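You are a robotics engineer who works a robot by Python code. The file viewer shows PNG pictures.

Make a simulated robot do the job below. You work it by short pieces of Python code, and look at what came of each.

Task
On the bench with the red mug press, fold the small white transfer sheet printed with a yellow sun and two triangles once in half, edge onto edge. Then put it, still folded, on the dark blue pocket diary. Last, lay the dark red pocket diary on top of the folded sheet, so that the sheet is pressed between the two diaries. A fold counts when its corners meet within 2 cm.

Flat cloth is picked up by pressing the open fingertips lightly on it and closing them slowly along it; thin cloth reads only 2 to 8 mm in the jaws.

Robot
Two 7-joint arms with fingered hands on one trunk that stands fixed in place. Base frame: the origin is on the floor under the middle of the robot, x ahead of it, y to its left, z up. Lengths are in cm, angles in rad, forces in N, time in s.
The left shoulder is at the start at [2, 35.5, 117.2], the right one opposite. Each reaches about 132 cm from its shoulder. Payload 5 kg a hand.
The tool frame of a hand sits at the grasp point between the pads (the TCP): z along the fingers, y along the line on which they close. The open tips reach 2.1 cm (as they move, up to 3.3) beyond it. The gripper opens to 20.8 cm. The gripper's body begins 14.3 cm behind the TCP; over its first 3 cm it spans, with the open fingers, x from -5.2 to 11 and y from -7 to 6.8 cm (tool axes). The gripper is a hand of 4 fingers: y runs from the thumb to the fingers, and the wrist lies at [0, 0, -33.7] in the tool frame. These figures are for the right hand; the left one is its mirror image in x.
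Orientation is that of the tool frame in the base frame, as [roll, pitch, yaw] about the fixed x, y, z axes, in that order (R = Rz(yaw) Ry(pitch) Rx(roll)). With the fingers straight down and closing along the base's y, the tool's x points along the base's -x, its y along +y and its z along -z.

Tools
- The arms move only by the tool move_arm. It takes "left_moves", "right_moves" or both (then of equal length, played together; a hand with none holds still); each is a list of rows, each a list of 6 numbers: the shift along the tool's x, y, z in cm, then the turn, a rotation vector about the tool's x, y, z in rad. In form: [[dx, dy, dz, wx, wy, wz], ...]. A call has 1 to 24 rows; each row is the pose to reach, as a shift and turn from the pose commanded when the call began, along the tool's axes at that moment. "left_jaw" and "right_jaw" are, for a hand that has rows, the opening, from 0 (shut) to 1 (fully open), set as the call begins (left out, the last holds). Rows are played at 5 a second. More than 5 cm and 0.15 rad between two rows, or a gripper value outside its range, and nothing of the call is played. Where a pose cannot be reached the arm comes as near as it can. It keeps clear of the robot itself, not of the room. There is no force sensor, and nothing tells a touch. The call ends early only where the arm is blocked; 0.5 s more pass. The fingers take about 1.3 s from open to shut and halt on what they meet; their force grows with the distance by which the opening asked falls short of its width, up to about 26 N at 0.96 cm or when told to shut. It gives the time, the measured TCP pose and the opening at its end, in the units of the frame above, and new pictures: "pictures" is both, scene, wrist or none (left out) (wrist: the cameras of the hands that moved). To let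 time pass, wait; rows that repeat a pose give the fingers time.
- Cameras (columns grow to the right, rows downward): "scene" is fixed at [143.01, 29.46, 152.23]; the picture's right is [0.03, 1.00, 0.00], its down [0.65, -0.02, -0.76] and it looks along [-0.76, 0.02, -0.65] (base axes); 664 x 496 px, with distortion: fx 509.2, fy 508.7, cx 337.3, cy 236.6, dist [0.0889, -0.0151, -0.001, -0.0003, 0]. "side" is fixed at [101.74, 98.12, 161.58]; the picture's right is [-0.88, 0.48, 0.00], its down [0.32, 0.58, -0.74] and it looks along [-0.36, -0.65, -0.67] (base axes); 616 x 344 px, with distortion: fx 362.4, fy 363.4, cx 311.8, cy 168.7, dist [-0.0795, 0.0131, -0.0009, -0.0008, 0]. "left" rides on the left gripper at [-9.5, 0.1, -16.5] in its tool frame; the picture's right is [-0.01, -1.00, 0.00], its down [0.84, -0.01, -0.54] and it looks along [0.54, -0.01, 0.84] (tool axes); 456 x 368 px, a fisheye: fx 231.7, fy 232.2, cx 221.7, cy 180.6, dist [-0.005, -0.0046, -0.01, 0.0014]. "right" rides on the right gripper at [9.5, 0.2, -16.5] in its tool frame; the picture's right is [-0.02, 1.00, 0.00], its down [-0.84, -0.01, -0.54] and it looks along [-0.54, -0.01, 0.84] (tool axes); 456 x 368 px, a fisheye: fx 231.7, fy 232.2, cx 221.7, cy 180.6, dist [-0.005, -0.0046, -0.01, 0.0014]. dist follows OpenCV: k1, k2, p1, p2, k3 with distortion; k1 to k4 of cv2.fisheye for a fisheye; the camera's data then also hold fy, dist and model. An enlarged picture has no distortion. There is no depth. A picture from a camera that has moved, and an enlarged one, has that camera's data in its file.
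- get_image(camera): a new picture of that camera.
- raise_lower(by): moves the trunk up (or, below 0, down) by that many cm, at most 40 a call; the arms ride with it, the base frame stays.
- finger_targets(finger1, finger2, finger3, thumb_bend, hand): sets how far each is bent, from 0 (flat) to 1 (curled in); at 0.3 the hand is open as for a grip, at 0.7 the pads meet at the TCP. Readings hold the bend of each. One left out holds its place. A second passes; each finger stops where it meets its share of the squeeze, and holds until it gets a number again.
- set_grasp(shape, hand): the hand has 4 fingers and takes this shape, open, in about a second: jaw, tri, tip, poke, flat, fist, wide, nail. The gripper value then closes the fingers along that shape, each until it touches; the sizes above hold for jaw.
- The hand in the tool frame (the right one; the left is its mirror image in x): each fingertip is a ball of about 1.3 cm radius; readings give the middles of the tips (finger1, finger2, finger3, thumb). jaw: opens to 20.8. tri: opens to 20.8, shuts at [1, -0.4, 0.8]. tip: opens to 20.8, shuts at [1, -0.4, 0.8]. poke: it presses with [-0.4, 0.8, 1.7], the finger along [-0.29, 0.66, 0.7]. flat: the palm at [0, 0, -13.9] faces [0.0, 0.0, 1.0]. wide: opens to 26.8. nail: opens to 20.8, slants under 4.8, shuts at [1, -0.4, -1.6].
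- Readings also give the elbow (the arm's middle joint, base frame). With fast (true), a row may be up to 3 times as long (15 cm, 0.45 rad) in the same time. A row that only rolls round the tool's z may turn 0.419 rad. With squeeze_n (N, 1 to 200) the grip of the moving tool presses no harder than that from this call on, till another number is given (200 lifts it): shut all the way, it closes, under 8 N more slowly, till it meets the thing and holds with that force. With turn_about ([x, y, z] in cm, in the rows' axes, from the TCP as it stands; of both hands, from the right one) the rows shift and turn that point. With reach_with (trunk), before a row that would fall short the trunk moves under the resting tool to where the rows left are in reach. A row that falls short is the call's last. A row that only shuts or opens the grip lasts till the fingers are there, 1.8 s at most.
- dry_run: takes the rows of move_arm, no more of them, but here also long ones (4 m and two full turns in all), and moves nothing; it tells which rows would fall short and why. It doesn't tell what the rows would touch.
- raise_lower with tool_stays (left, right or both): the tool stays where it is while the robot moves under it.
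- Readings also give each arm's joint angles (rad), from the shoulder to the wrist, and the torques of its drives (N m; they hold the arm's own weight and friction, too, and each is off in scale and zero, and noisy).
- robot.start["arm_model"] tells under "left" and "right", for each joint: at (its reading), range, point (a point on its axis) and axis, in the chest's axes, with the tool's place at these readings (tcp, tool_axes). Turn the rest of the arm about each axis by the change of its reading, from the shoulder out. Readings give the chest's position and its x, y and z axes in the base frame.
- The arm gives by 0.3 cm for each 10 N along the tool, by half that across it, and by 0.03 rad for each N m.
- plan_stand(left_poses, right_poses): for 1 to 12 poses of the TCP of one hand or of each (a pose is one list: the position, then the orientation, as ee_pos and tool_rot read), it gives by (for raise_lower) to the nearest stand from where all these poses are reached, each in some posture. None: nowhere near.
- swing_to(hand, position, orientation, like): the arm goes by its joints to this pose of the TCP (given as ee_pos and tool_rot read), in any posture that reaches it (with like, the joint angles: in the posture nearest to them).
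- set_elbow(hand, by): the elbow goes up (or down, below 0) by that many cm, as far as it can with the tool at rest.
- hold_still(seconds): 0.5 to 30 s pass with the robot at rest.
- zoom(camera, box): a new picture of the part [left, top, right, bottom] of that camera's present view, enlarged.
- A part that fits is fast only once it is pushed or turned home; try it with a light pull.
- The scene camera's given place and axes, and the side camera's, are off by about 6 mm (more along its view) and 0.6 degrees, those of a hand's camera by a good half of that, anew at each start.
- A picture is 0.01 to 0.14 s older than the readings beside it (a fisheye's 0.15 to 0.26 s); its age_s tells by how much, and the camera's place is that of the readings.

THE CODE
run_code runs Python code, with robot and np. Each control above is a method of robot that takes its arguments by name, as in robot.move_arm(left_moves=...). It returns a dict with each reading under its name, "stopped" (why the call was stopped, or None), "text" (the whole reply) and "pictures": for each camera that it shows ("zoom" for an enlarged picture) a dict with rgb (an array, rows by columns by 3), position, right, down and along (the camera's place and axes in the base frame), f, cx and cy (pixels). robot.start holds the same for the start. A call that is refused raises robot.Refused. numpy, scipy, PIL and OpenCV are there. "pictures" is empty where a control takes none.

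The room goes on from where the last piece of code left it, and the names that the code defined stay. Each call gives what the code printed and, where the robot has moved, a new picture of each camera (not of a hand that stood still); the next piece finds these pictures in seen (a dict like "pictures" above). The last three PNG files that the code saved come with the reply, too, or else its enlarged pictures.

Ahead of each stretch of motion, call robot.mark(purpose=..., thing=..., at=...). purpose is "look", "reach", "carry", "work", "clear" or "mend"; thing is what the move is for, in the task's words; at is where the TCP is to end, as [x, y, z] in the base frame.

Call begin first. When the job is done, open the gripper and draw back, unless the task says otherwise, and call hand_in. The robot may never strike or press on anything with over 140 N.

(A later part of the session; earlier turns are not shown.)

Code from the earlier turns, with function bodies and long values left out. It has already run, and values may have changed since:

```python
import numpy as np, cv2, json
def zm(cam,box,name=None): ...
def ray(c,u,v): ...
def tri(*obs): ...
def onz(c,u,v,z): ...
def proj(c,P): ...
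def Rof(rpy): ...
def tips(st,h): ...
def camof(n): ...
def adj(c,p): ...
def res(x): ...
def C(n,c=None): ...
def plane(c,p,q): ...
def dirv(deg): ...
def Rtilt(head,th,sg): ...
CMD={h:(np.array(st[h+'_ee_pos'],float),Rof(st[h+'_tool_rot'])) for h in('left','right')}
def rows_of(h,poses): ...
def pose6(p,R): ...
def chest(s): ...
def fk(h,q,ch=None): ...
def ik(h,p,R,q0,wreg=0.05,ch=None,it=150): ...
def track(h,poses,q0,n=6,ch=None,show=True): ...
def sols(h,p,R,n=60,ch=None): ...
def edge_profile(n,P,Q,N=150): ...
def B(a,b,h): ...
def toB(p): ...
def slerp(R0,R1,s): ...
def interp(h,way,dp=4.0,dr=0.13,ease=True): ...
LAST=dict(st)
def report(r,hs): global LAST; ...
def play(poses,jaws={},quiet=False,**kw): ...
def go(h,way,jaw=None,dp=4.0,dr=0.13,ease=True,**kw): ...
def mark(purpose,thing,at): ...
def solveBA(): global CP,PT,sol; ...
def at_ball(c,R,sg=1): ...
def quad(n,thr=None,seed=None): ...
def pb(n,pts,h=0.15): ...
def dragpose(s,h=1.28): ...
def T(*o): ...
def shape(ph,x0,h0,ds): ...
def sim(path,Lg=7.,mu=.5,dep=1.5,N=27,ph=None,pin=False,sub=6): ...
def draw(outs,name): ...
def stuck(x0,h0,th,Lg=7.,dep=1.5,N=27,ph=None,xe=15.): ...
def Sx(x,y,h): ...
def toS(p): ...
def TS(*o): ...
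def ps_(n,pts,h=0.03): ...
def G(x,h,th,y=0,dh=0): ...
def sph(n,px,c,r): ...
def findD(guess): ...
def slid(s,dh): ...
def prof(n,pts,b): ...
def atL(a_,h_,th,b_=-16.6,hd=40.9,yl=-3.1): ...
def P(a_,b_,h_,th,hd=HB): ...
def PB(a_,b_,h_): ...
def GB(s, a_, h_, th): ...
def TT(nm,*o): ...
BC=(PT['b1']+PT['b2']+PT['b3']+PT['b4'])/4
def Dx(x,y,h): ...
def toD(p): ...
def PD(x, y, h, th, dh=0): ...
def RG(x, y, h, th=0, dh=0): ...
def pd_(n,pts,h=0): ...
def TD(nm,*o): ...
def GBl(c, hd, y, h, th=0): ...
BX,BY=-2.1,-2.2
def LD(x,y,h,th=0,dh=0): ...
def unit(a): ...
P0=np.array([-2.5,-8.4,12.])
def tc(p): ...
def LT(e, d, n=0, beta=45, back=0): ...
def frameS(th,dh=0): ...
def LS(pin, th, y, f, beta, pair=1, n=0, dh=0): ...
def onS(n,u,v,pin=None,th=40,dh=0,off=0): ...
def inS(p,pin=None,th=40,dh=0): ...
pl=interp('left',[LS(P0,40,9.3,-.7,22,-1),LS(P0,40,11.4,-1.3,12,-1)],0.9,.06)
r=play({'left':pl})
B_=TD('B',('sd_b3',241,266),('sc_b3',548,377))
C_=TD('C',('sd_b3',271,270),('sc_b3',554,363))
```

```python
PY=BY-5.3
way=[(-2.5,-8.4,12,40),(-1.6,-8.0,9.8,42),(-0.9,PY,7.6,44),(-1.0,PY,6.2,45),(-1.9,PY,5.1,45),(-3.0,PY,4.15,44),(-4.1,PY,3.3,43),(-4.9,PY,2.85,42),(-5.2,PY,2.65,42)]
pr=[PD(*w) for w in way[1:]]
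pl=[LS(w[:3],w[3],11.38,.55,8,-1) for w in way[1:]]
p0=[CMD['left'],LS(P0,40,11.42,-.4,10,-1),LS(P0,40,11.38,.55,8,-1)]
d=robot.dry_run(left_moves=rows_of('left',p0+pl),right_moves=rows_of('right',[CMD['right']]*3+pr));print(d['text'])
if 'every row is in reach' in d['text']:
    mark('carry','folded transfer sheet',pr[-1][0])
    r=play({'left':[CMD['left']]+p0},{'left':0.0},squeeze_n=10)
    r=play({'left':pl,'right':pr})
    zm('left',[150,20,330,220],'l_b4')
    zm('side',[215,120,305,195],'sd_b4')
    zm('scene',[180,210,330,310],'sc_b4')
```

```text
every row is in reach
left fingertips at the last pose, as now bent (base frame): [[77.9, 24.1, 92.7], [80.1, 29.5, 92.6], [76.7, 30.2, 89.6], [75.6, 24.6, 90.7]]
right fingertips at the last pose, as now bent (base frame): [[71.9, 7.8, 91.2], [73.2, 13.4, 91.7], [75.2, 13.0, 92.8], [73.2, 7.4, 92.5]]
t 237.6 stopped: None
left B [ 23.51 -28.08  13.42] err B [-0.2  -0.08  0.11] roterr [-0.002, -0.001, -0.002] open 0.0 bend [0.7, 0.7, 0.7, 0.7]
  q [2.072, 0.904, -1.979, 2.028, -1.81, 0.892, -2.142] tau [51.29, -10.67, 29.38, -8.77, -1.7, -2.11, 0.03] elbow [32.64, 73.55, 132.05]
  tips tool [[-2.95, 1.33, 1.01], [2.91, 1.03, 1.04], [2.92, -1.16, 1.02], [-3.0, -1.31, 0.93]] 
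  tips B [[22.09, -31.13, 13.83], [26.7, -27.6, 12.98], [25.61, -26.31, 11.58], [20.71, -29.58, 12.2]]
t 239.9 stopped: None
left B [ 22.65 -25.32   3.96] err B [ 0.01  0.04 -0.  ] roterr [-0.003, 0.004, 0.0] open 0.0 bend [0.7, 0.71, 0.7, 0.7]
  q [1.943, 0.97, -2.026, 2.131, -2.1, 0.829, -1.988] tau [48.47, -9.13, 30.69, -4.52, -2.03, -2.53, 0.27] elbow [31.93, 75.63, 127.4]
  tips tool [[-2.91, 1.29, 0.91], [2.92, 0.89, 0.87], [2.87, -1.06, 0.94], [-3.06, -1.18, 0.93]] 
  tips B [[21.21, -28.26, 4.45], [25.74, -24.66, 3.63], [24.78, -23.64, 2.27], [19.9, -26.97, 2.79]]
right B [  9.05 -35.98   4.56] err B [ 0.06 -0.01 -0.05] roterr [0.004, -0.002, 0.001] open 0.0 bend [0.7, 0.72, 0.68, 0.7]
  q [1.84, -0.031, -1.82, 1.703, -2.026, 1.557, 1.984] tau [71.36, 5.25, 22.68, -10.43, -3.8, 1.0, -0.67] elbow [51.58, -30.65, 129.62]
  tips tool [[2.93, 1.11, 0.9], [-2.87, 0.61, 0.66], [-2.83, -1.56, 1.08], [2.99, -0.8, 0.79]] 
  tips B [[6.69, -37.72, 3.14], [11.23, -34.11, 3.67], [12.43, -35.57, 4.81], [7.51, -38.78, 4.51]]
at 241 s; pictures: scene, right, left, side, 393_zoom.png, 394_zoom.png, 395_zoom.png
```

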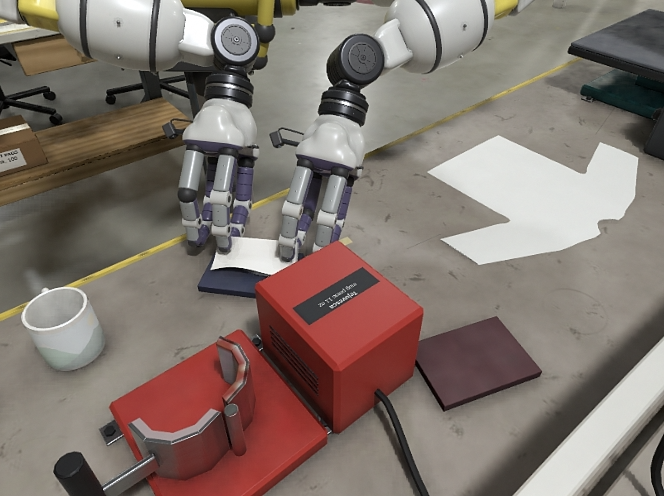

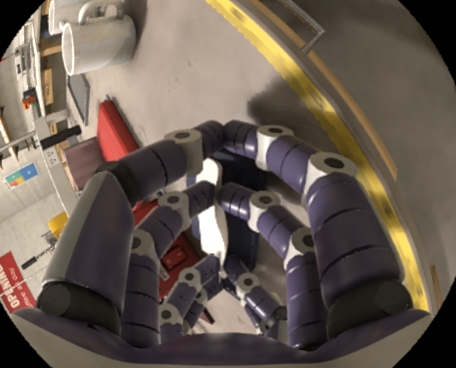

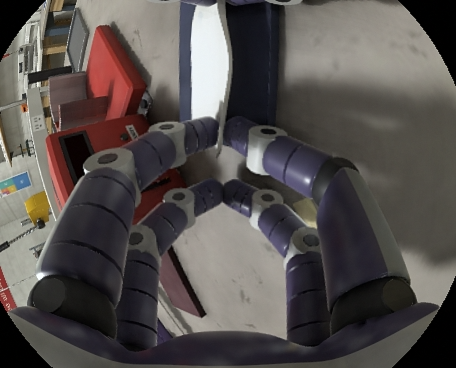

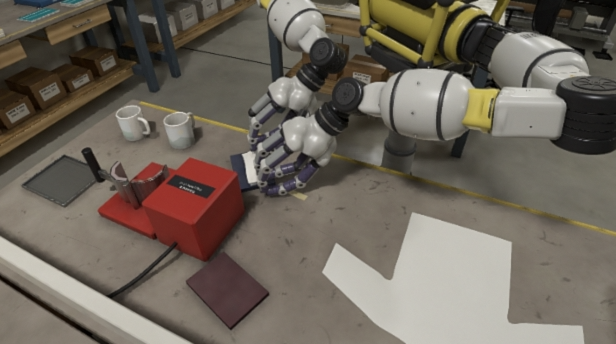

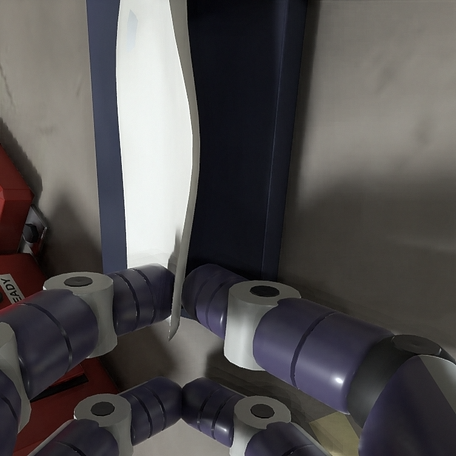

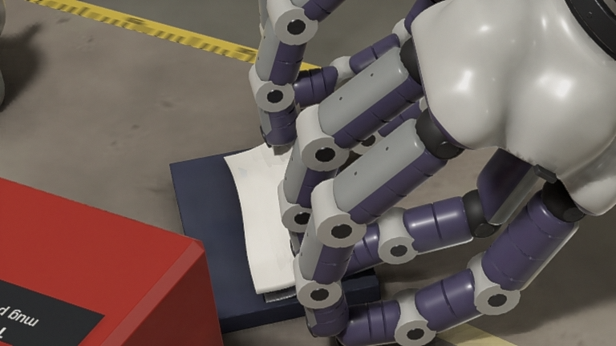

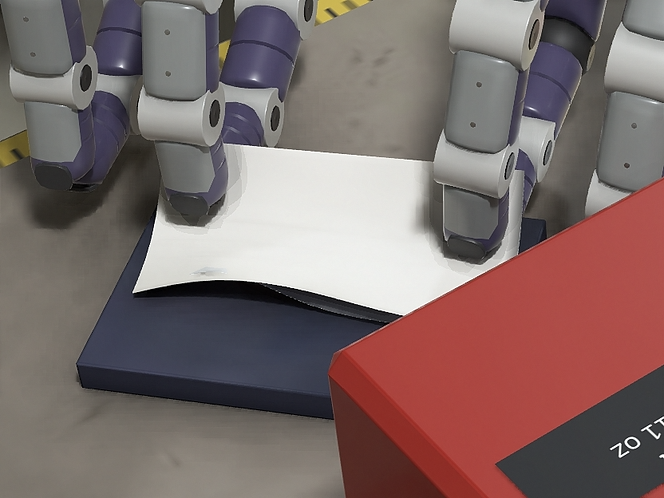

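```python
pd_('sc_b4',[(77,366),(546,220)])
pd_('sd_b4',[(170,163),(379,275)])
A_=TD('A',('sd_b4',223,158),('sc_b4',133,293))
pd_('sd_b4',[(256,293),(266,302)],0.3)
pd_('sd_b4',[(256,293),(266,302)],1.0)
print([toD(t).tolist() for t in tips(LAST,'right')],[toD(t).tolist() for t in tips(LAST,'left')])
zm('right',[170,130,290,290],'r_b5')
zm('side',[235,145,285,195],'sd_b5')
zm('left',[170,0,290,170],'l_b5')
```

```text
sc_b4 (77, 366) [  3.56 -10.1    0.  ]
sc_b4 (546, 220) [-7.58  5.7   0.  ]
sd_b4 (170, 163) [  3.4  -10.35   0.  ]
sd_b4 (379, 275) [-7.74  4.71  0.  ]
A [-0.1  -9.14  0.54] [0.01, 0.01]
sd_b4 (256, 293) [-0.04  4.37  0.3 ]
sd_b4 (266, 302) [-0.49  5.34  0.3 ]
sd_b4 (256, 293) [0.01 5.11 1.  ]
sd_b4 (266, 302) [-0.44  6.08  1.  ]
[[-6.089746728564716, -13.288498503069937, 1.7466416128273181], [-5.883311610304016, -7.4894399158549305, 2.2719073017854043], [-3.9936963947002337, -7.530846262325435, 3.41844114403807], [-4.74875685541102, -13.350598173265462, 3.1110791493458834]] [[-3.8487869192816864, 3.8932886097854955, 3.053122161233887], [-3.643986409192523, 9.675519567555634, 2.2319267508279097], [-5.047163769036861, 9.616700506642962, 0.8763701806717279], [-5.679670454582329, 3.7421631904054107, 1.3951636009006734]]
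at 243 s; pictures: 397_zoom.png, 398_zoom.png, 399_zoom.png
```

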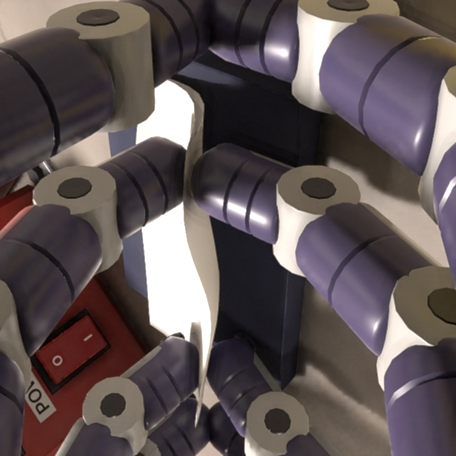

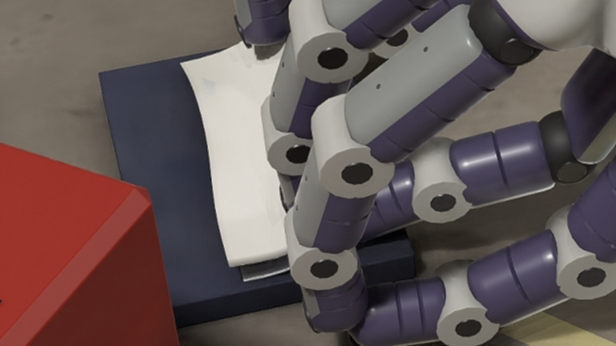

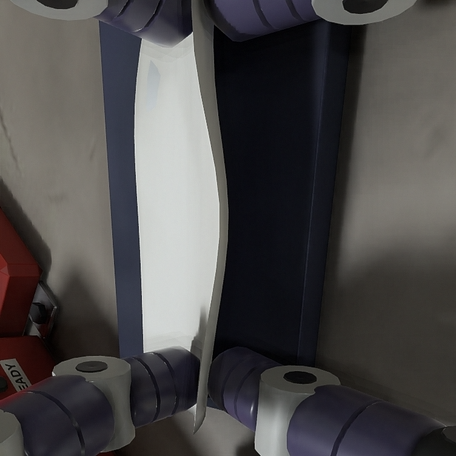

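```python
PIN=(-3.9,PY,2.65)
pr=[PD(-4.9,PY,2.7,42),PD(-4.3,PY,2.7,42),PD(*PIN,42)]
pl=[LS((x,PY,h),42,11.5,.55,8,-1) for x,h in ((-4.9,3.15),(-4.3,3.25),(-3.9,3.25))]
mark('carry','folded transfer sheet',pr[-1][0])
r=play({'left':pl,'right':pr},quiet=True)
mark('clear','folded transfer sheet',pl[-1][0])
r=robot.finger_targets(hand='left',finger1=.60,finger2=.69,finger3=.69,thumb_bend=.70);report(r,['left','right'])
print([toD(t).round(2).tolist() for t in tips(LAST,'right')],[toD(t).round(2).tolist() for t in tips(LAST,'left')])
zm('left',[170,0,290,170],'l_b6')
zm('side',[225,135,295,195],'sd_b6')
zm('scene',[180,210,330,310],'sc_b6')
```

```text
t 245.6 stopped: None
left B [ 23.56 -26.24   4.54] err B [-0.02  0.03 -0.02] roterr [-0.003, 0.007, -0.0] open 1.79 bend [0.67, 0.69, 0.69, 0.7]
  q [1.972, 0.948, -2.044, 2.1, -2.061, 0.813, -2.005] tau [48.78, -8.38, 29.9, -4.04, -2.01, -1.95, -0.16] elbow [32.64, 75.01, 127.78]
  tips tool [[-2.93, 2.05, 0.79], [2.95, 1.48, 0.9], [2.85, -1.51, 0.82], [-2.98, -1.21, 0.85]] 
  tips B [[22.43, -29.55, 5.63], [26.96, -25.91, 4.58], [25.42, -24.23, 2.64], [20.84, -27.78, 3.4]]
right B [  9.88 -36.83   4.5 ] err B [ 0.03  0.13 -0.11] roterr [0.001, 0.001, 0.001] open 0.0 bend [0.7, 0.72, 0.68, 0.7]
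  q [1.84, -0.024, -1.817, 1.681, -2.025, 1.546, 1.955] tau [72.2, 6.69, 21.27, -10.73, -3.82, 1.62, -0.8] elbow [51.51, -30.88, 129.43]
  tips tool [[2.93, 1.11, 0.9], [-2.87, 0.61, 0.66], [-2.83, -1.56, 1.08], [2.99, -0.8, 0.79]] 
  tips B [[7.5, -38.56, 3.09], [12.05, -34.96, 3.6], [13.25, -36.43, 4.74], [8.33, -39.62, 4.45]]
[[-4.92, -13.22, 1.69], [-4.7, -7.42, 2.21], [-2.81, -7.46, 3.35], [-3.57, -13.28, 3.05]] [[-2.07, 3.99, 4.23], [-1.9, 9.8, 3.19], [-4.18, 9.71, 1.25], [-4.45, 3.93, 2.0]]
at 246 s; pictures: scene, right, left, side, 402_zoom.png, 403_zoom.png, 404_zoom.png
```

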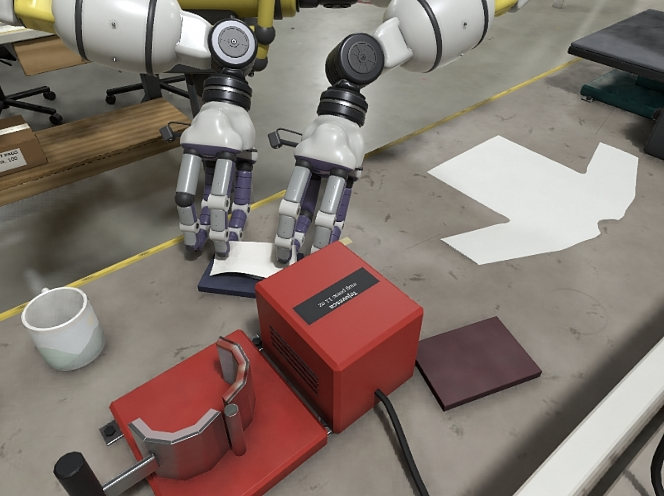

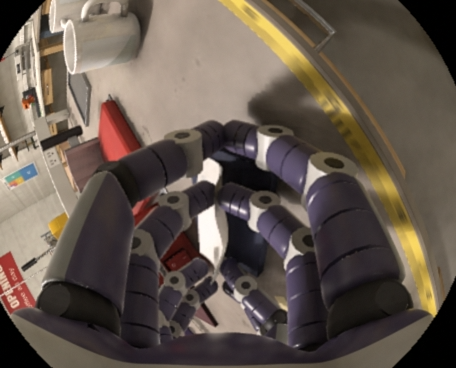

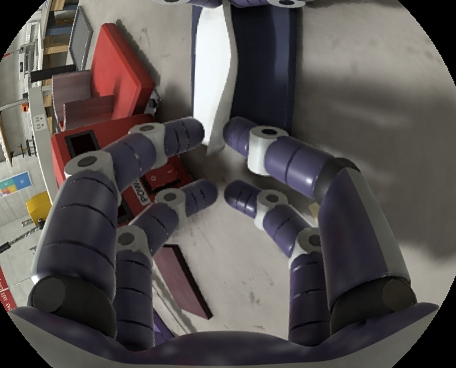

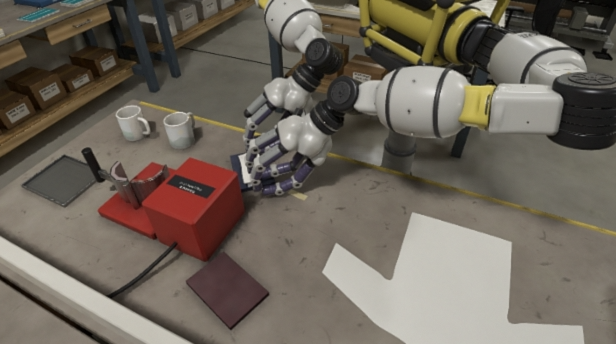

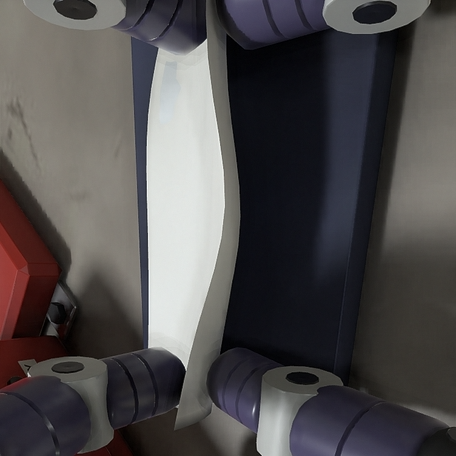

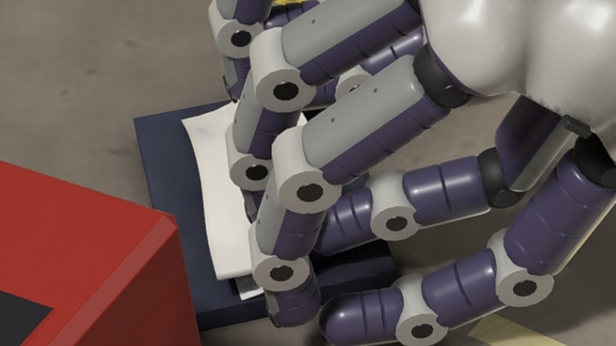

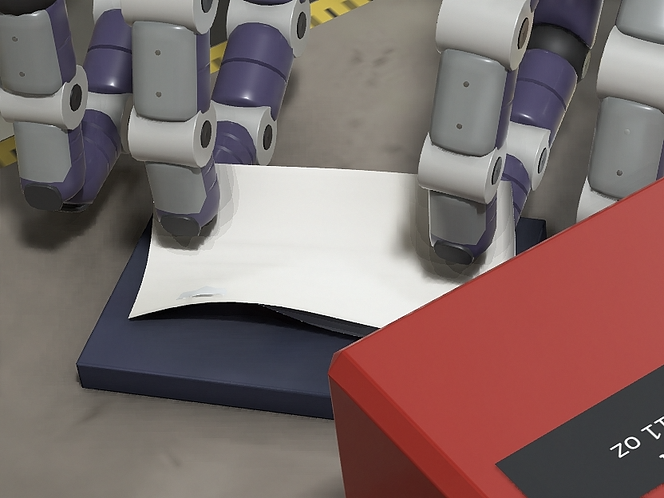

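```python
zm('left',[170,40,290,180],'l_b7')
zm('right',[170,150,290,310],'r_b7')
zm('side',[230,150,280,195],'sd_b7')
```

```text
at 249 s; pictures: 406_zoom.png, 407_zoom.png, 408_zoom.png
```

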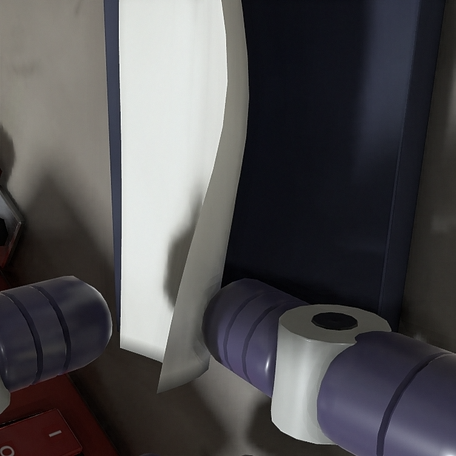

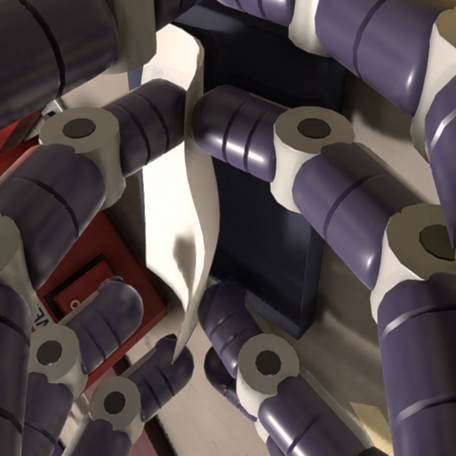

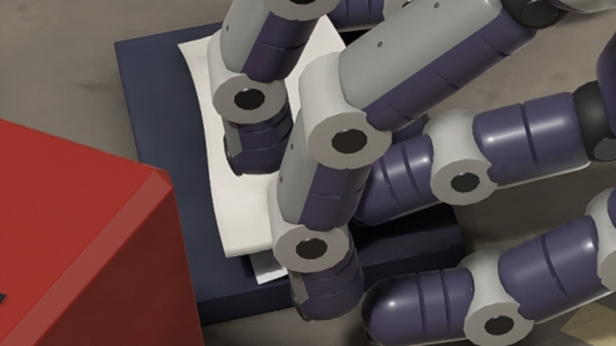

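```python
wl=[LS((-4.1,PY,3.2),42,15.0,.55,8,-1),LS((-6.5,PY,5.0),40,19.0,.55,6,-1),LS((-9,PY,8),34,24.0,.55,4,-1)]
pl=interp('left',wl,1.8,.1)
mark('clear','folded transfer sheet',pl[-1][0])
r=play({'left':pl})
zm('right',[170,150,290,310],'r_b8')
zm('side',[225,135,295,195],'sd_b8')
zm('scene',[180,210,330,310],'sc_b8')
```

```text
t 251.3 stopped: None
left B [ 29.64 -14.18   9.55] err B [-0.01  0.02  0.08] roterr [-0.008, -0.004, 0.001] open 3.58 bend [0.6, 0.69, 0.69, 0.7]
  q [2.121, 1.121, -2.056, 2.049, -1.71, 0.972, -2.388] tau [45.36, -16.52, 29.06, -6.6, -1.54, -2.23, 0.21] elbow [24.42, 80.01, 128.48]
  tips tool [[-2.89, 3.82, 0.87], [2.95, 1.48, 0.9], [2.85, -1.51, 0.82], [-2.98, -1.21, 0.85]] 
  tips B [[29.69, -18.77, 11.17], [33.03, -13.72, 9.47], [31.33, -11.87, 7.85], [26.92, -15.66, 8.35]]
at 252 s; pictures: scene, left, side, 410_zoom.png, 411_zoom.png, 412_zoom.png
```

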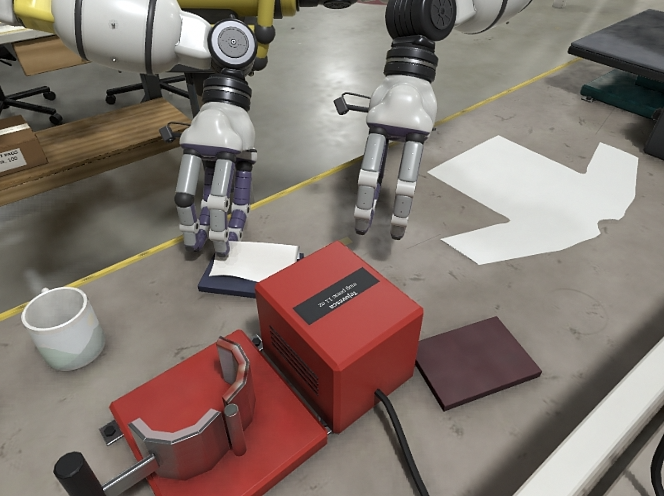

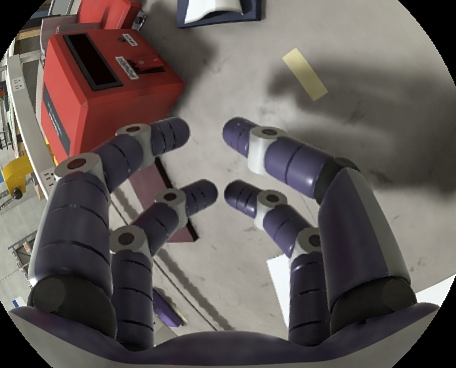

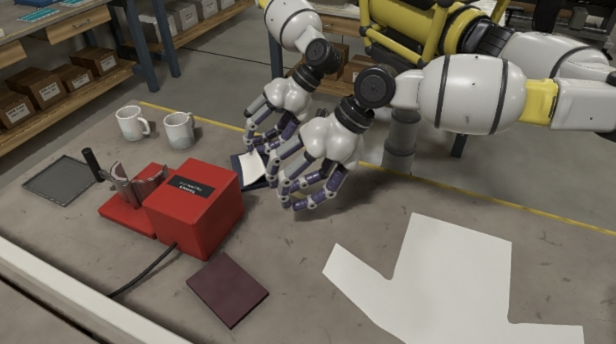

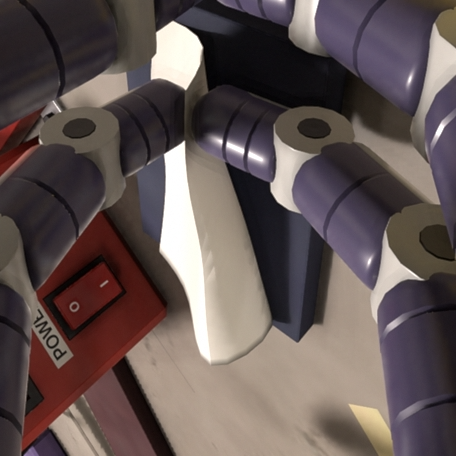

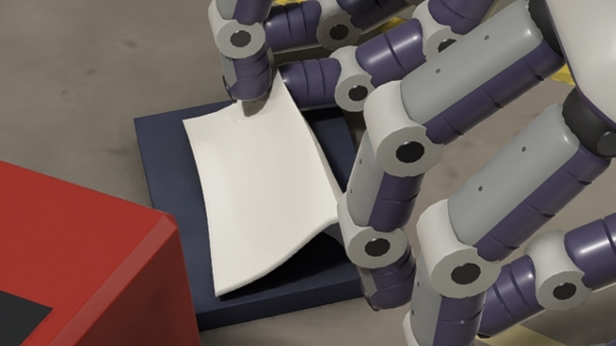

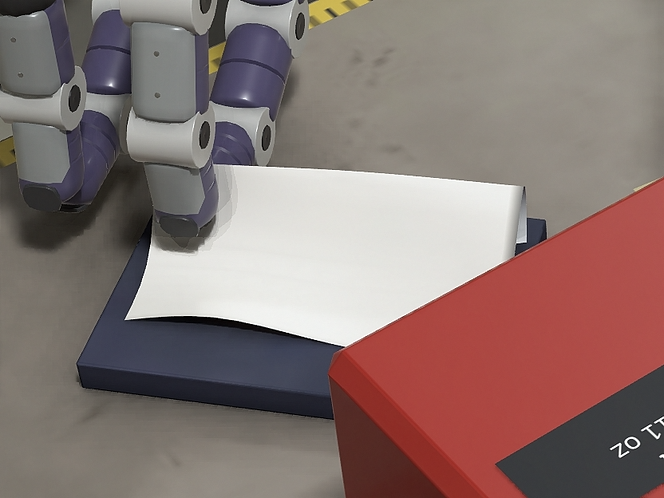

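```python
zm('left',[170,0,270,60],'l_b9')
zm('scene',[270,235,315,275],'sc_b9')
zm('side',[240,160,280,195],'sd_b9')
```

```text
at 254 s; pictures: 414_zoom.png, 415_zoom.png, 416_zoom.png
```

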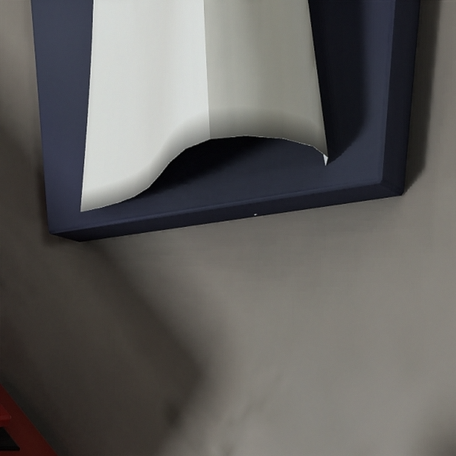

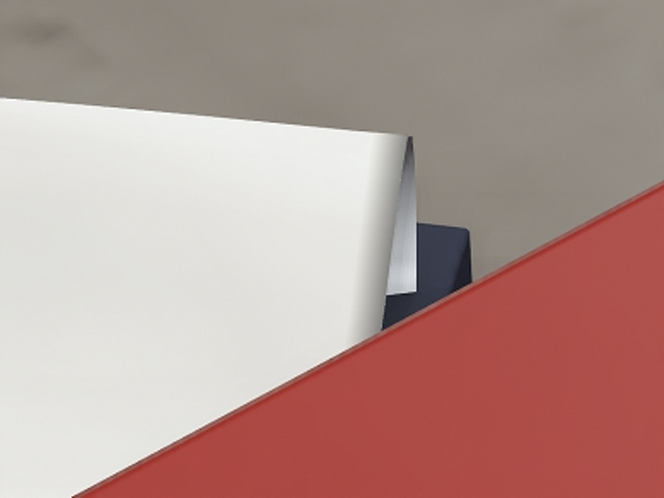

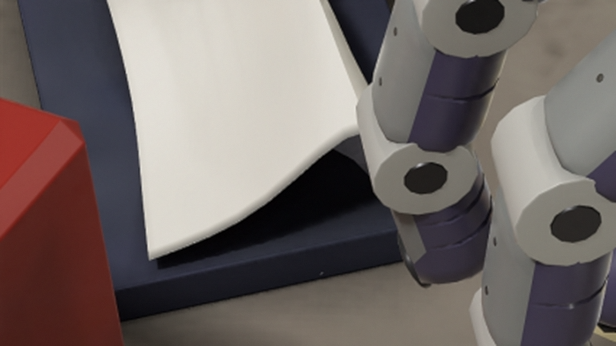

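```python
C_=TD('C',('l_b9',325,165),('sc_b9',416,292));B_=TD('B',('l_b9',80,210),('sd_b9',149,259))
P0=np.array([-3.2,-7.8,11.5])
pre=LS(P0,32,8.6,1.6,42,1,n=-.5);pre=(pre[0]-8*pre[1][:,2],pre[1])
pl=interp('left',[(Dx(-13,13,14),slerp(CMD['left'][1],pre[1],.55)),pre],2.6,.1)
pr=interp('right',[PD(-3.9,-7.6,5,42),PD(*P0,40)],1.6,.1)
n=max(len(pl),len(pr));pr=[CMD['right']]*(n-len(pr))+pr;pl=pl+[pl[-1]]*(n-len(pl));print(n,toD(pre[0]))
d=robot.dry_run(left_moves=rows_of('left',pl+[LS(P0,32,8.6,1.6,42,1,n=-.5),LS(P0,36,8.3,3.5,40,1)]),right_moves=rows_of('right',pr+[pr[-1]]*2));print(d['text'])
if 'every row is in reach' in d['text']:
    mark('mend','transfer sheet, sprung open',pre[0])
    r=play({'left':pl,'right':pr},{'left':0.72})
    zm('left',[120,60,330,250],'l_c1')
    zm('scene',[170,160,320,300],'sc_c1')
    zm('right',[150,130,330,310],'r_c1')
```

```text
C [-6.1   5.21  0.04] [0.01, 0.01]
B [1.41 5.45 0.64] [0.02, 0.02]
9 [-7.29  4.57 17.1 ]
every row is in reach
left fingertips at the last pose, as now bent (base frame): [[79.6, 15.8, 103.4], [80.8, 20.0, 98.9], [78.4, 20.5, 97.2], [75.5, 16.5, 100.5]]
right fingertips at the last pose, as now bent (base frame): [[73.7, 7.1, 100.1], [75.1, 12.8, 100.6], [77.1, 12.3, 101.6], [75.1, 6.7, 101.4]]
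t 258.9 stopped: None
left B [ 19.61 -25.28  18.42] err B [ 0.13 -0.07 -0.08] roterr [0.008, 0.005, 0.003] open 14.9 bend [0.41, 0.41, 0.41, 0.42]
  q [1.84, 1.073, -1.7, 1.803, -0.911, 0.902, -3.007] tau [49.74, -6.93, 31.02, -4.27, 2.14, -3.04, 0.27] elbow [28.55, 78.45, 124.1]
  tips tool [[-2.87, 8.71, 0.82], [2.9, 8.68, 0.78], [2.92, -8.84, 0.83], [-2.98, -8.7, 0.9]] 
  tips B [[21.88, -32.17, 24.1], [26.47, -30.88, 20.86], [16.9, -19.5, 11.59], [12.25, -20.91, 14.94]]
right B [ 10.06 -37.63  13.45] err B [-0.02  0.08 -0.04] roterr [-0.003, 0.001, -0.0] open 0.0 bend [0.7, 0.72, 0.68, 0.7]
  q [1.918, 0.007, -1.728, 1.641, -1.909, 1.578, 1.841] tau [73.05, 8.13, 19.65, -12.09, -3.87, 1.07, -0.64] elbow [50.23, -32.22, 134.13]
  tips tool [[2.93, 1.11, 0.9], [-2.87, 0.61, 0.66], [-2.83, -1.56, 1.08], [2.99, -0.8, 0.79]] 
  tips B [[7.65, -39.32, 12.05], [12.21, -35.73, 12.55], [13.44, -37.23, 13.62], [8.51, -40.42, 13.36]]
at 260 s; pictures: scene, right, left, side, 419_zoom.png, 420_zoom.png, 421_zoom.png
```

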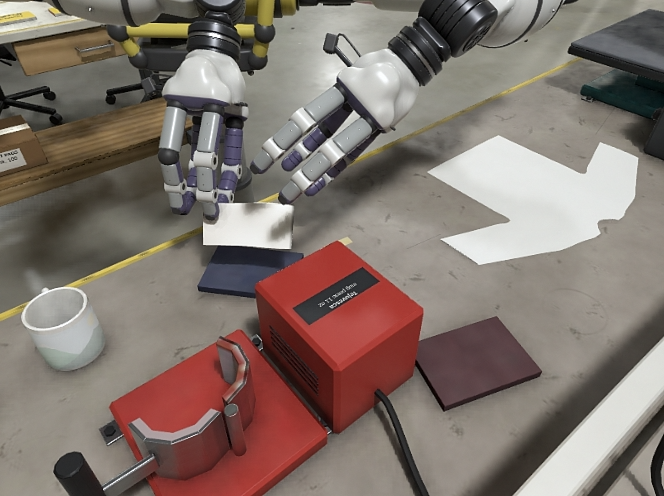

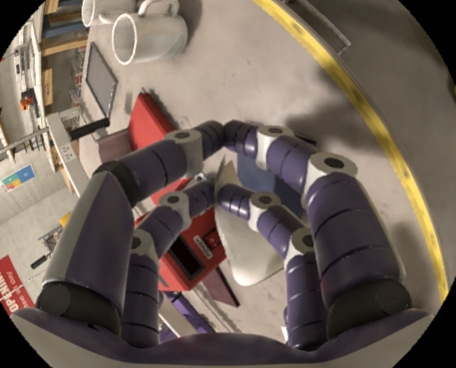

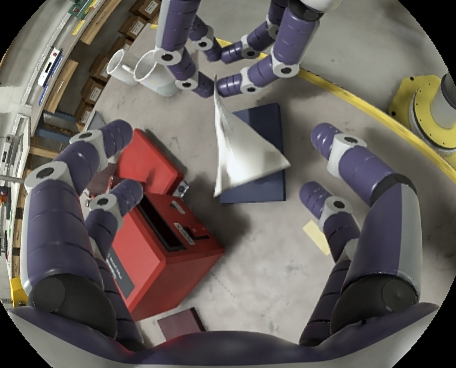

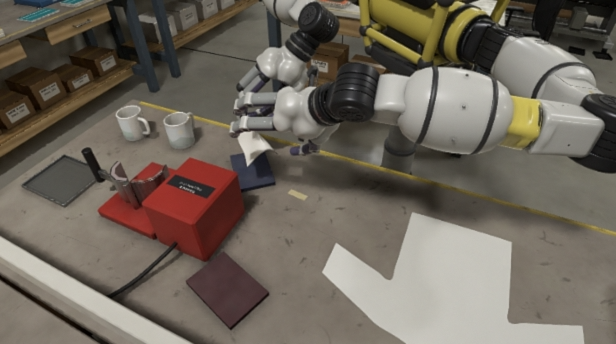

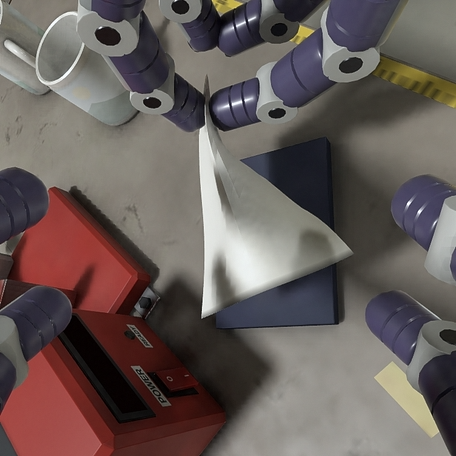

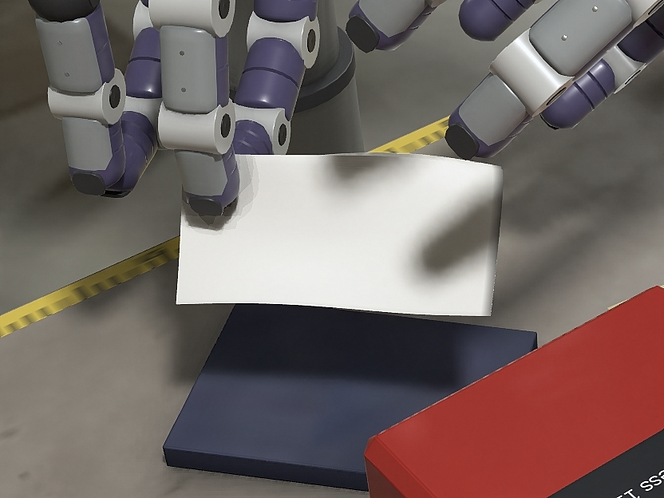

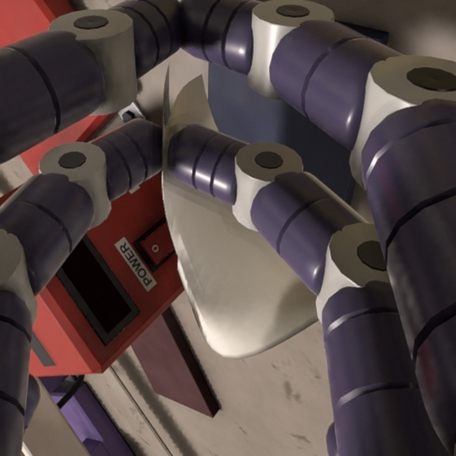

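```python
zm('side',[235,125,285,175],'sd_c2');zm('left',[180,110,320,230],'l_c2')
B_=TD('B',('l_c1',203,319),('sc_c1',491,316));M_=TD('M',('r_c1',228,357),('sc_c1',502,167))
print(inS(B_),inS(M_))
for h in (5,6,7,8,9):
    c=toD(onz(C('l_c1'),353,253,BC[2]+h));print(h,c,inS(c),np.linalg.norm(c-M_).round(1),np.linalg.norm(c-P0).round(1))
for uv in [(177,304),(181,195),(240,154),(400,153),(502,167),(491,316)]: print(uv,onS('sc_c1',*uv))
```

```text
B [-0.13  5.53  7.65] [0.05, 0.05]
M [-6.59  4.67 11.26] [0.04, 0.04]
[13.33  4.92 -0.13] [12.47 -2.   -2.75]
5 [-10.44   1.31   5.  ] [ 9.11  0.32 -9.72] 8.1 13.3
6 [-10.67   1.55   6.  ] [ 9.35 -0.59 -9.26] 7.4 13.2
7 [-10.91   1.8    7.  ] [ 9.6  -1.51 -8.8 ] 6.7 13.1
8 [-11.14   2.05   8.  ] [ 9.85 -2.42 -8.33] 6.2 13.1
9 [-11.37   2.3    9.  ] [10.1  -3.34 -7.87] 5.8 13.2
(177, 304) [-1.54  6.07]
(181, 195) [-1.91  1.02]
(240, 154) [ 0.7  -1.17]
(400, 153) [ 8.25 -2.  ]
(502, 167) [13.05 -1.86]
(491, 316) [13.3   4.91]
at 263 s; pictures: 423_zoom.png, 424_zoom.png
```

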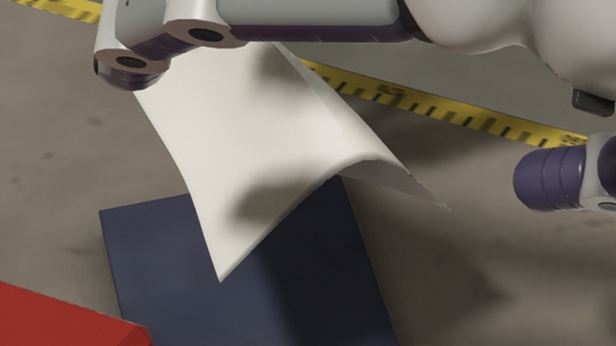

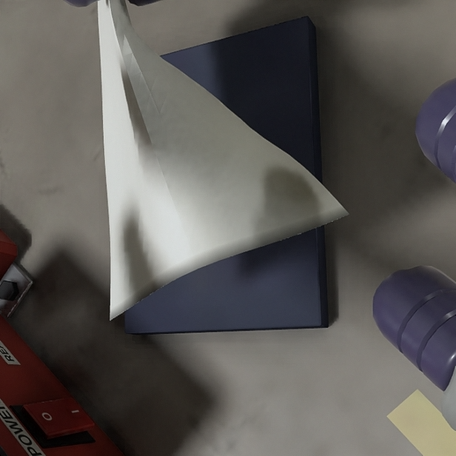

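```python
B_=TD('B',('sd_c2',220,282),('l_c2',110,320));C_=TD('C',('sd_c2',450,210),('l_c2',349,212));M_=TD('M',('sd_c2',362,160),('l_c2',192,268))
F,Y,N=frameS(40);K0=toD(Dx(*P0)-1.85*Y-1.0*F+.3*N)
n_=unit(B_-C_);e_=unit(M_-K0);e_=unit(e_-n_*(e_@n_));d_=np.cross(e_,n_)
O_=K0+e_*((P0-K0)@e_)
for nm,p in dict(P=P0,B=B_,C=C_,M=M_).items(): print(nm,tc(p),inS(p))
print(e_,n_,d_)
nm_=(tc(B_)[2]+tc(C_)[2])/2*.7
tg=LT(9.0,2.4,nm_,42);en=LS(P0,36,8.5,3.0,40,1,n=-.3)
def gapR(pose,half):   # least distance from the left thumb/finger1 tips to the right hand's inner fingers
    o=Dx(*P0);ln=[np.array([o+a*F+s*b*N for a,b in np.linspace(p,q,8)]) for s in (1,-1) for p,q in (((0,1.3),(-2.15,4.4)),((-2.15,4.4),(-7.9,6.5)),((-7.9,6.5),(-14,4)))]
    ln=np.vstack(ln);return min(np.linalg.norm(ln-(pose[0]+pose[1]@np.array([-2.9,s*half,.85])),axis=1).min() for s in (1,-1))
sq=[(tg[0]+(en[0]-tg[0])*s,slerp(tg[1],en[1],s)) for s in (0,.1,.3,.55,.8,1)]
g=[round(gapR(p,h),1) for p,h in zip([tg]+sq,(7.7,7.7,6.5,5,3.5,2.3,2.3))];print(g,toD(tg[0]),tg[1][:,2])
ap=interp('left',[(tg[0]-4*tg[1][:,2],tg[1]),tg],3.0,.14)
d=robot.dry_run(left_moves=rows_of('left',ap+sq));print(len(ap),d['text'])
```

```text
B [-0.53  5.7   7.89] [0.2, 0.2]
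C [-10.45   1.75   6.11] [0.09, 0.09]
M [-6.55  4.53 11.79] [0.01, 0.01]
P [0.  1.  0.9] [0. 0. 0.]
B [11.88  4.91  7.67] [13.5   4.48 -0.27]
C [11.88  4.91 -3.16] [ 9.55 -0.53 -9.02]
M [12.66 -0.    2.36] [12.33 -2.38 -2.38]
[-0.36  0.93 -0.07] [0.92 0.36 0.16] [ 0.18 -0.01 -0.98]
[np.float64(1.8), np.float64(1.8), np.float64(2.4), np.float64(3.2), np.float64(3.8), np.float64(4.0), np.float64(4.1)] [-5.43 -0.64 12.22] [ 0.23 -0.69 -0.68]
7 every row is in reach
left fingertips at the last pose, as now bent (base frame): [[83.0, 15.2, 106.4], [86.0, 19.2, 103.5], [72.2, 22.0, 93.1], [69.2, 18.0, 96.2]]
at 265 s; pictures: scene, side
```

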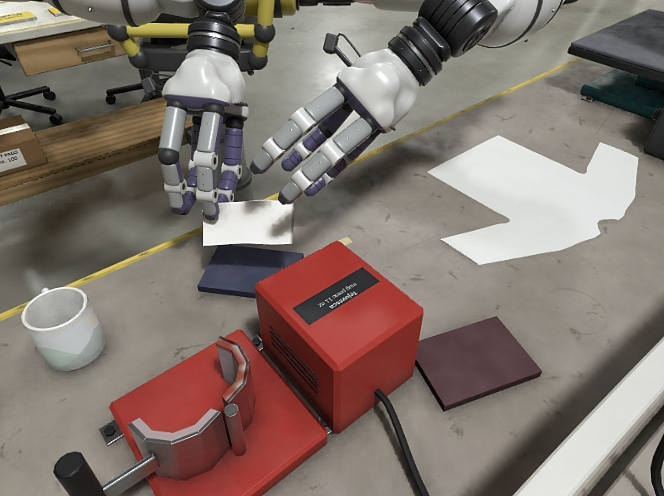

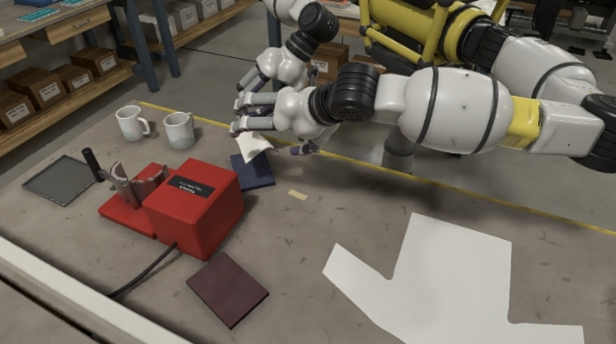

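```python
tg=LT(10.7,2.0,nm_+.3,44);en=LS(P0,34,9.4,2.6,42,1,n=-.3)
sq=[(tg[0]+(en[0]-tg[0])*s,slerp(tg[1],en[1],s)) for s in (0,.1,.3,.55,.8,1)]
ap=interp('left',[(tg[0]-4*tg[1][:,2],tg[1]),tg],3.0,.14)
g=[round(float(gapR(p,h)),1) for p,h in zip(ap+sq,[8]*len(ap)+[7.7,6.5,5,3.5,2.3,2.3])];print(g)
if min(g)>=3.2:
    mark('mend','transfer sheet, sprung open',en[0])
    r=play({'left':ap},{'left':0.64},quiet=True)
    r=play({'left':sq},{'left':0.1})
    zm('left',[150,70,330,270],'l_c3')
    zm('side',[215,110,305,185],'sd_c3')
    zm('scene',[170,160,320,300],'sc_c3')
```

```text
[9.3, 8.4, 7.6, 6.8, 6.0, 4.3, 3.5, 3.7, 4.2, 4.8, 5.3, 5.3, 5.1]
t 271.4 stopped: None
left B [ 18.44 -31.05  12.68] err B [-0.08  0.05 -0.02] roterr [0.004, 0.002, 0.002] open 2.02 bend [0.66, 0.66, 0.66, 0.66]
  q [1.703, 0.993, -1.676, 1.794, -1.009, 0.766, -3.005] tau [51.7, -5.09, 32.53, -2.74, 2.3, -3.18, 0.19] elbow [32.73, 76.06, 121.87]
  tips tool [[-2.77, 2.32, 0.97], [2.92, 2.29, 0.95], [2.92, -2.29, 0.83], [-3.01, -2.19, 0.78]] 
  tips B [[17.21, -33.79, 14.9], [21.81, -32.63, 11.76], [19.38, -29.64, 9.28], [14.65, -30.84, 12.64]]
at 272 s; pictures: scene, left, side, 429_zoom.png, 430_zoom.png, 431_zoom.png
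```

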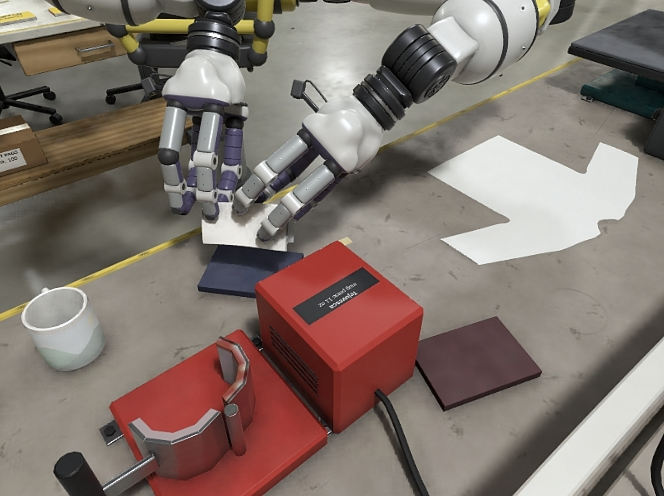

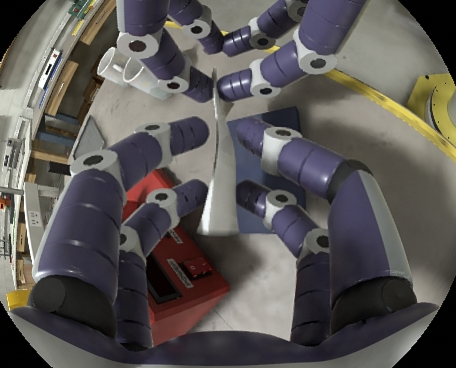

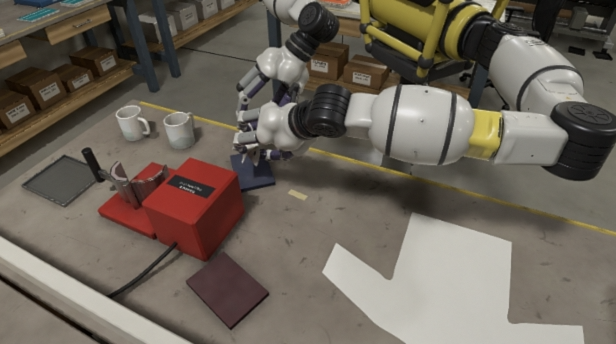

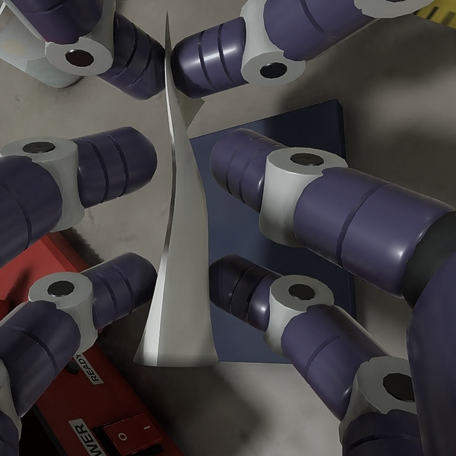

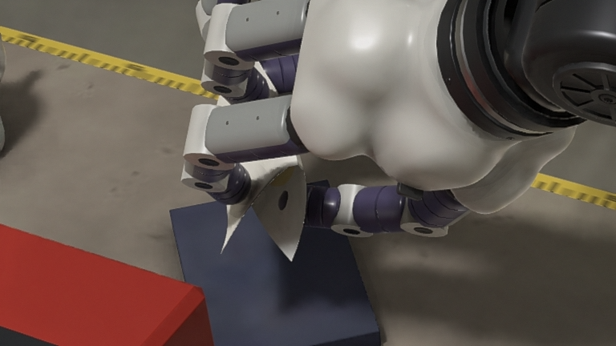

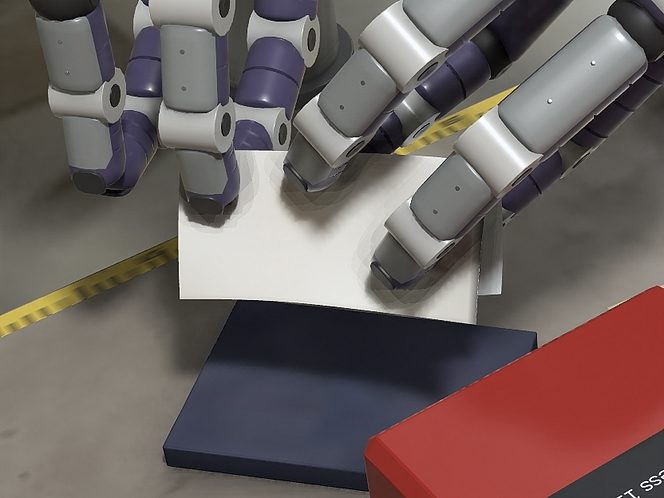

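```python
B_=TD('B',('sd_c3',221,254),('sc_c3',476,324));C_=TD('C',('sd_c3',291,262),('sc_c3',501,294))
print(inS(B_),inS(C_),np.linalg.norm(B_-P0),np.linalg.norm(C_-P0))
for uv in [(179,299),(179,195),(240,150),(370,153),(445,158),(260,300),(400,314)]: print(uv,onS('sc_c3',*uv))
print([inS(toD(t)).tolist() for t in tips(LAST,'left')])
zm('right',[170,130,310,300],'r_c3')
```

```text
B [1.2  5.15 8.3 ] [0.0, 0.0]
C [-2.73  5.26  6.73] [0.02, 0.02]
[12.95  5.29  1.32] [13.06  3.95 -2.71] 14.044215073218348 13.913759782449787
(179, 299) [-1.47  5.83]
(179, 195) [-2.01  1.03]
(240, 150) [ 0.68 -1.35]
(370, 153) [ 6.85 -1.86]
(445, 158) [10.37 -2.  ]
(260, 300) [2.41 5.43]
(400, 314) [9.07 5.31]
[[5.07, -0.92, 2.03], [9.31, 2.84, 1.61], [9.41, 2.27, -2.93], [5.03, -1.7, -2.43]]
at 275 s; pictures: 433_zoom.png
```

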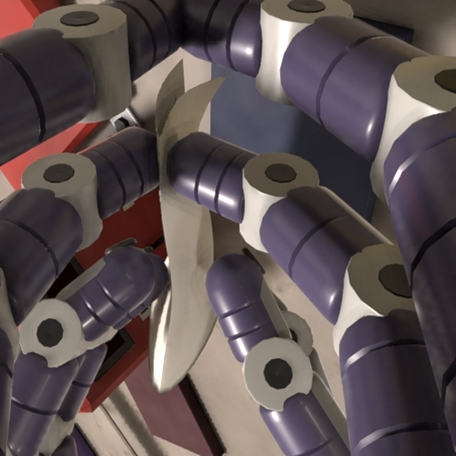

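```python
pl=interp('left',[LS(P0,39,4.2,-.15,38,-1,n=.1)],0.5,.04)
mark('work','transfer sheet',pl[-1][0])
r=play({'left':pl},quiet=True)
r=robot.finger_targets(hand='left',finger1=.715,finger2=.66,finger3=.66,thumb_bend=.715);report(r,['left'])
zm('left',[150,70,330,270],'l_c4')
zm('side',[215,110,305,185],'sd_c4')
zm('scene',[170,160,320,300],'sc_c4')
```

```text
t 277.6 stopped: None
left B [ 18.4  -32.38  12.1 ] err B [-0.11 -0.06 -0.11] roterr [0.003, -0.0, -0.001] open 1.11 bend [0.69, 0.66, 0.66, 0.7]
  q [1.735, 0.993, -1.726, 1.864, -1.176, 0.656, -2.892] tau [51.36, -4.12, 30.64, -2.23, 1.24, -3.52, 0.11] elbow [32.44, 76.41, 122.69]
  tips tool [[-2.93, 1.42, 0.84], [2.92, 2.29, 0.95], [2.92, -2.29, 0.83], [-3.09, -1.24, 0.74]] 
  tips B [[16.51, -34.51, 13.88], [21.9, -33.84, 11.55], [19.61, -31.03, 8.75], [15.04, -32.89, 12.35]]
at 278 s; pictures: scene, left, side, 436_zoom.png, 437_zoom.png, 438_zoom.png
```

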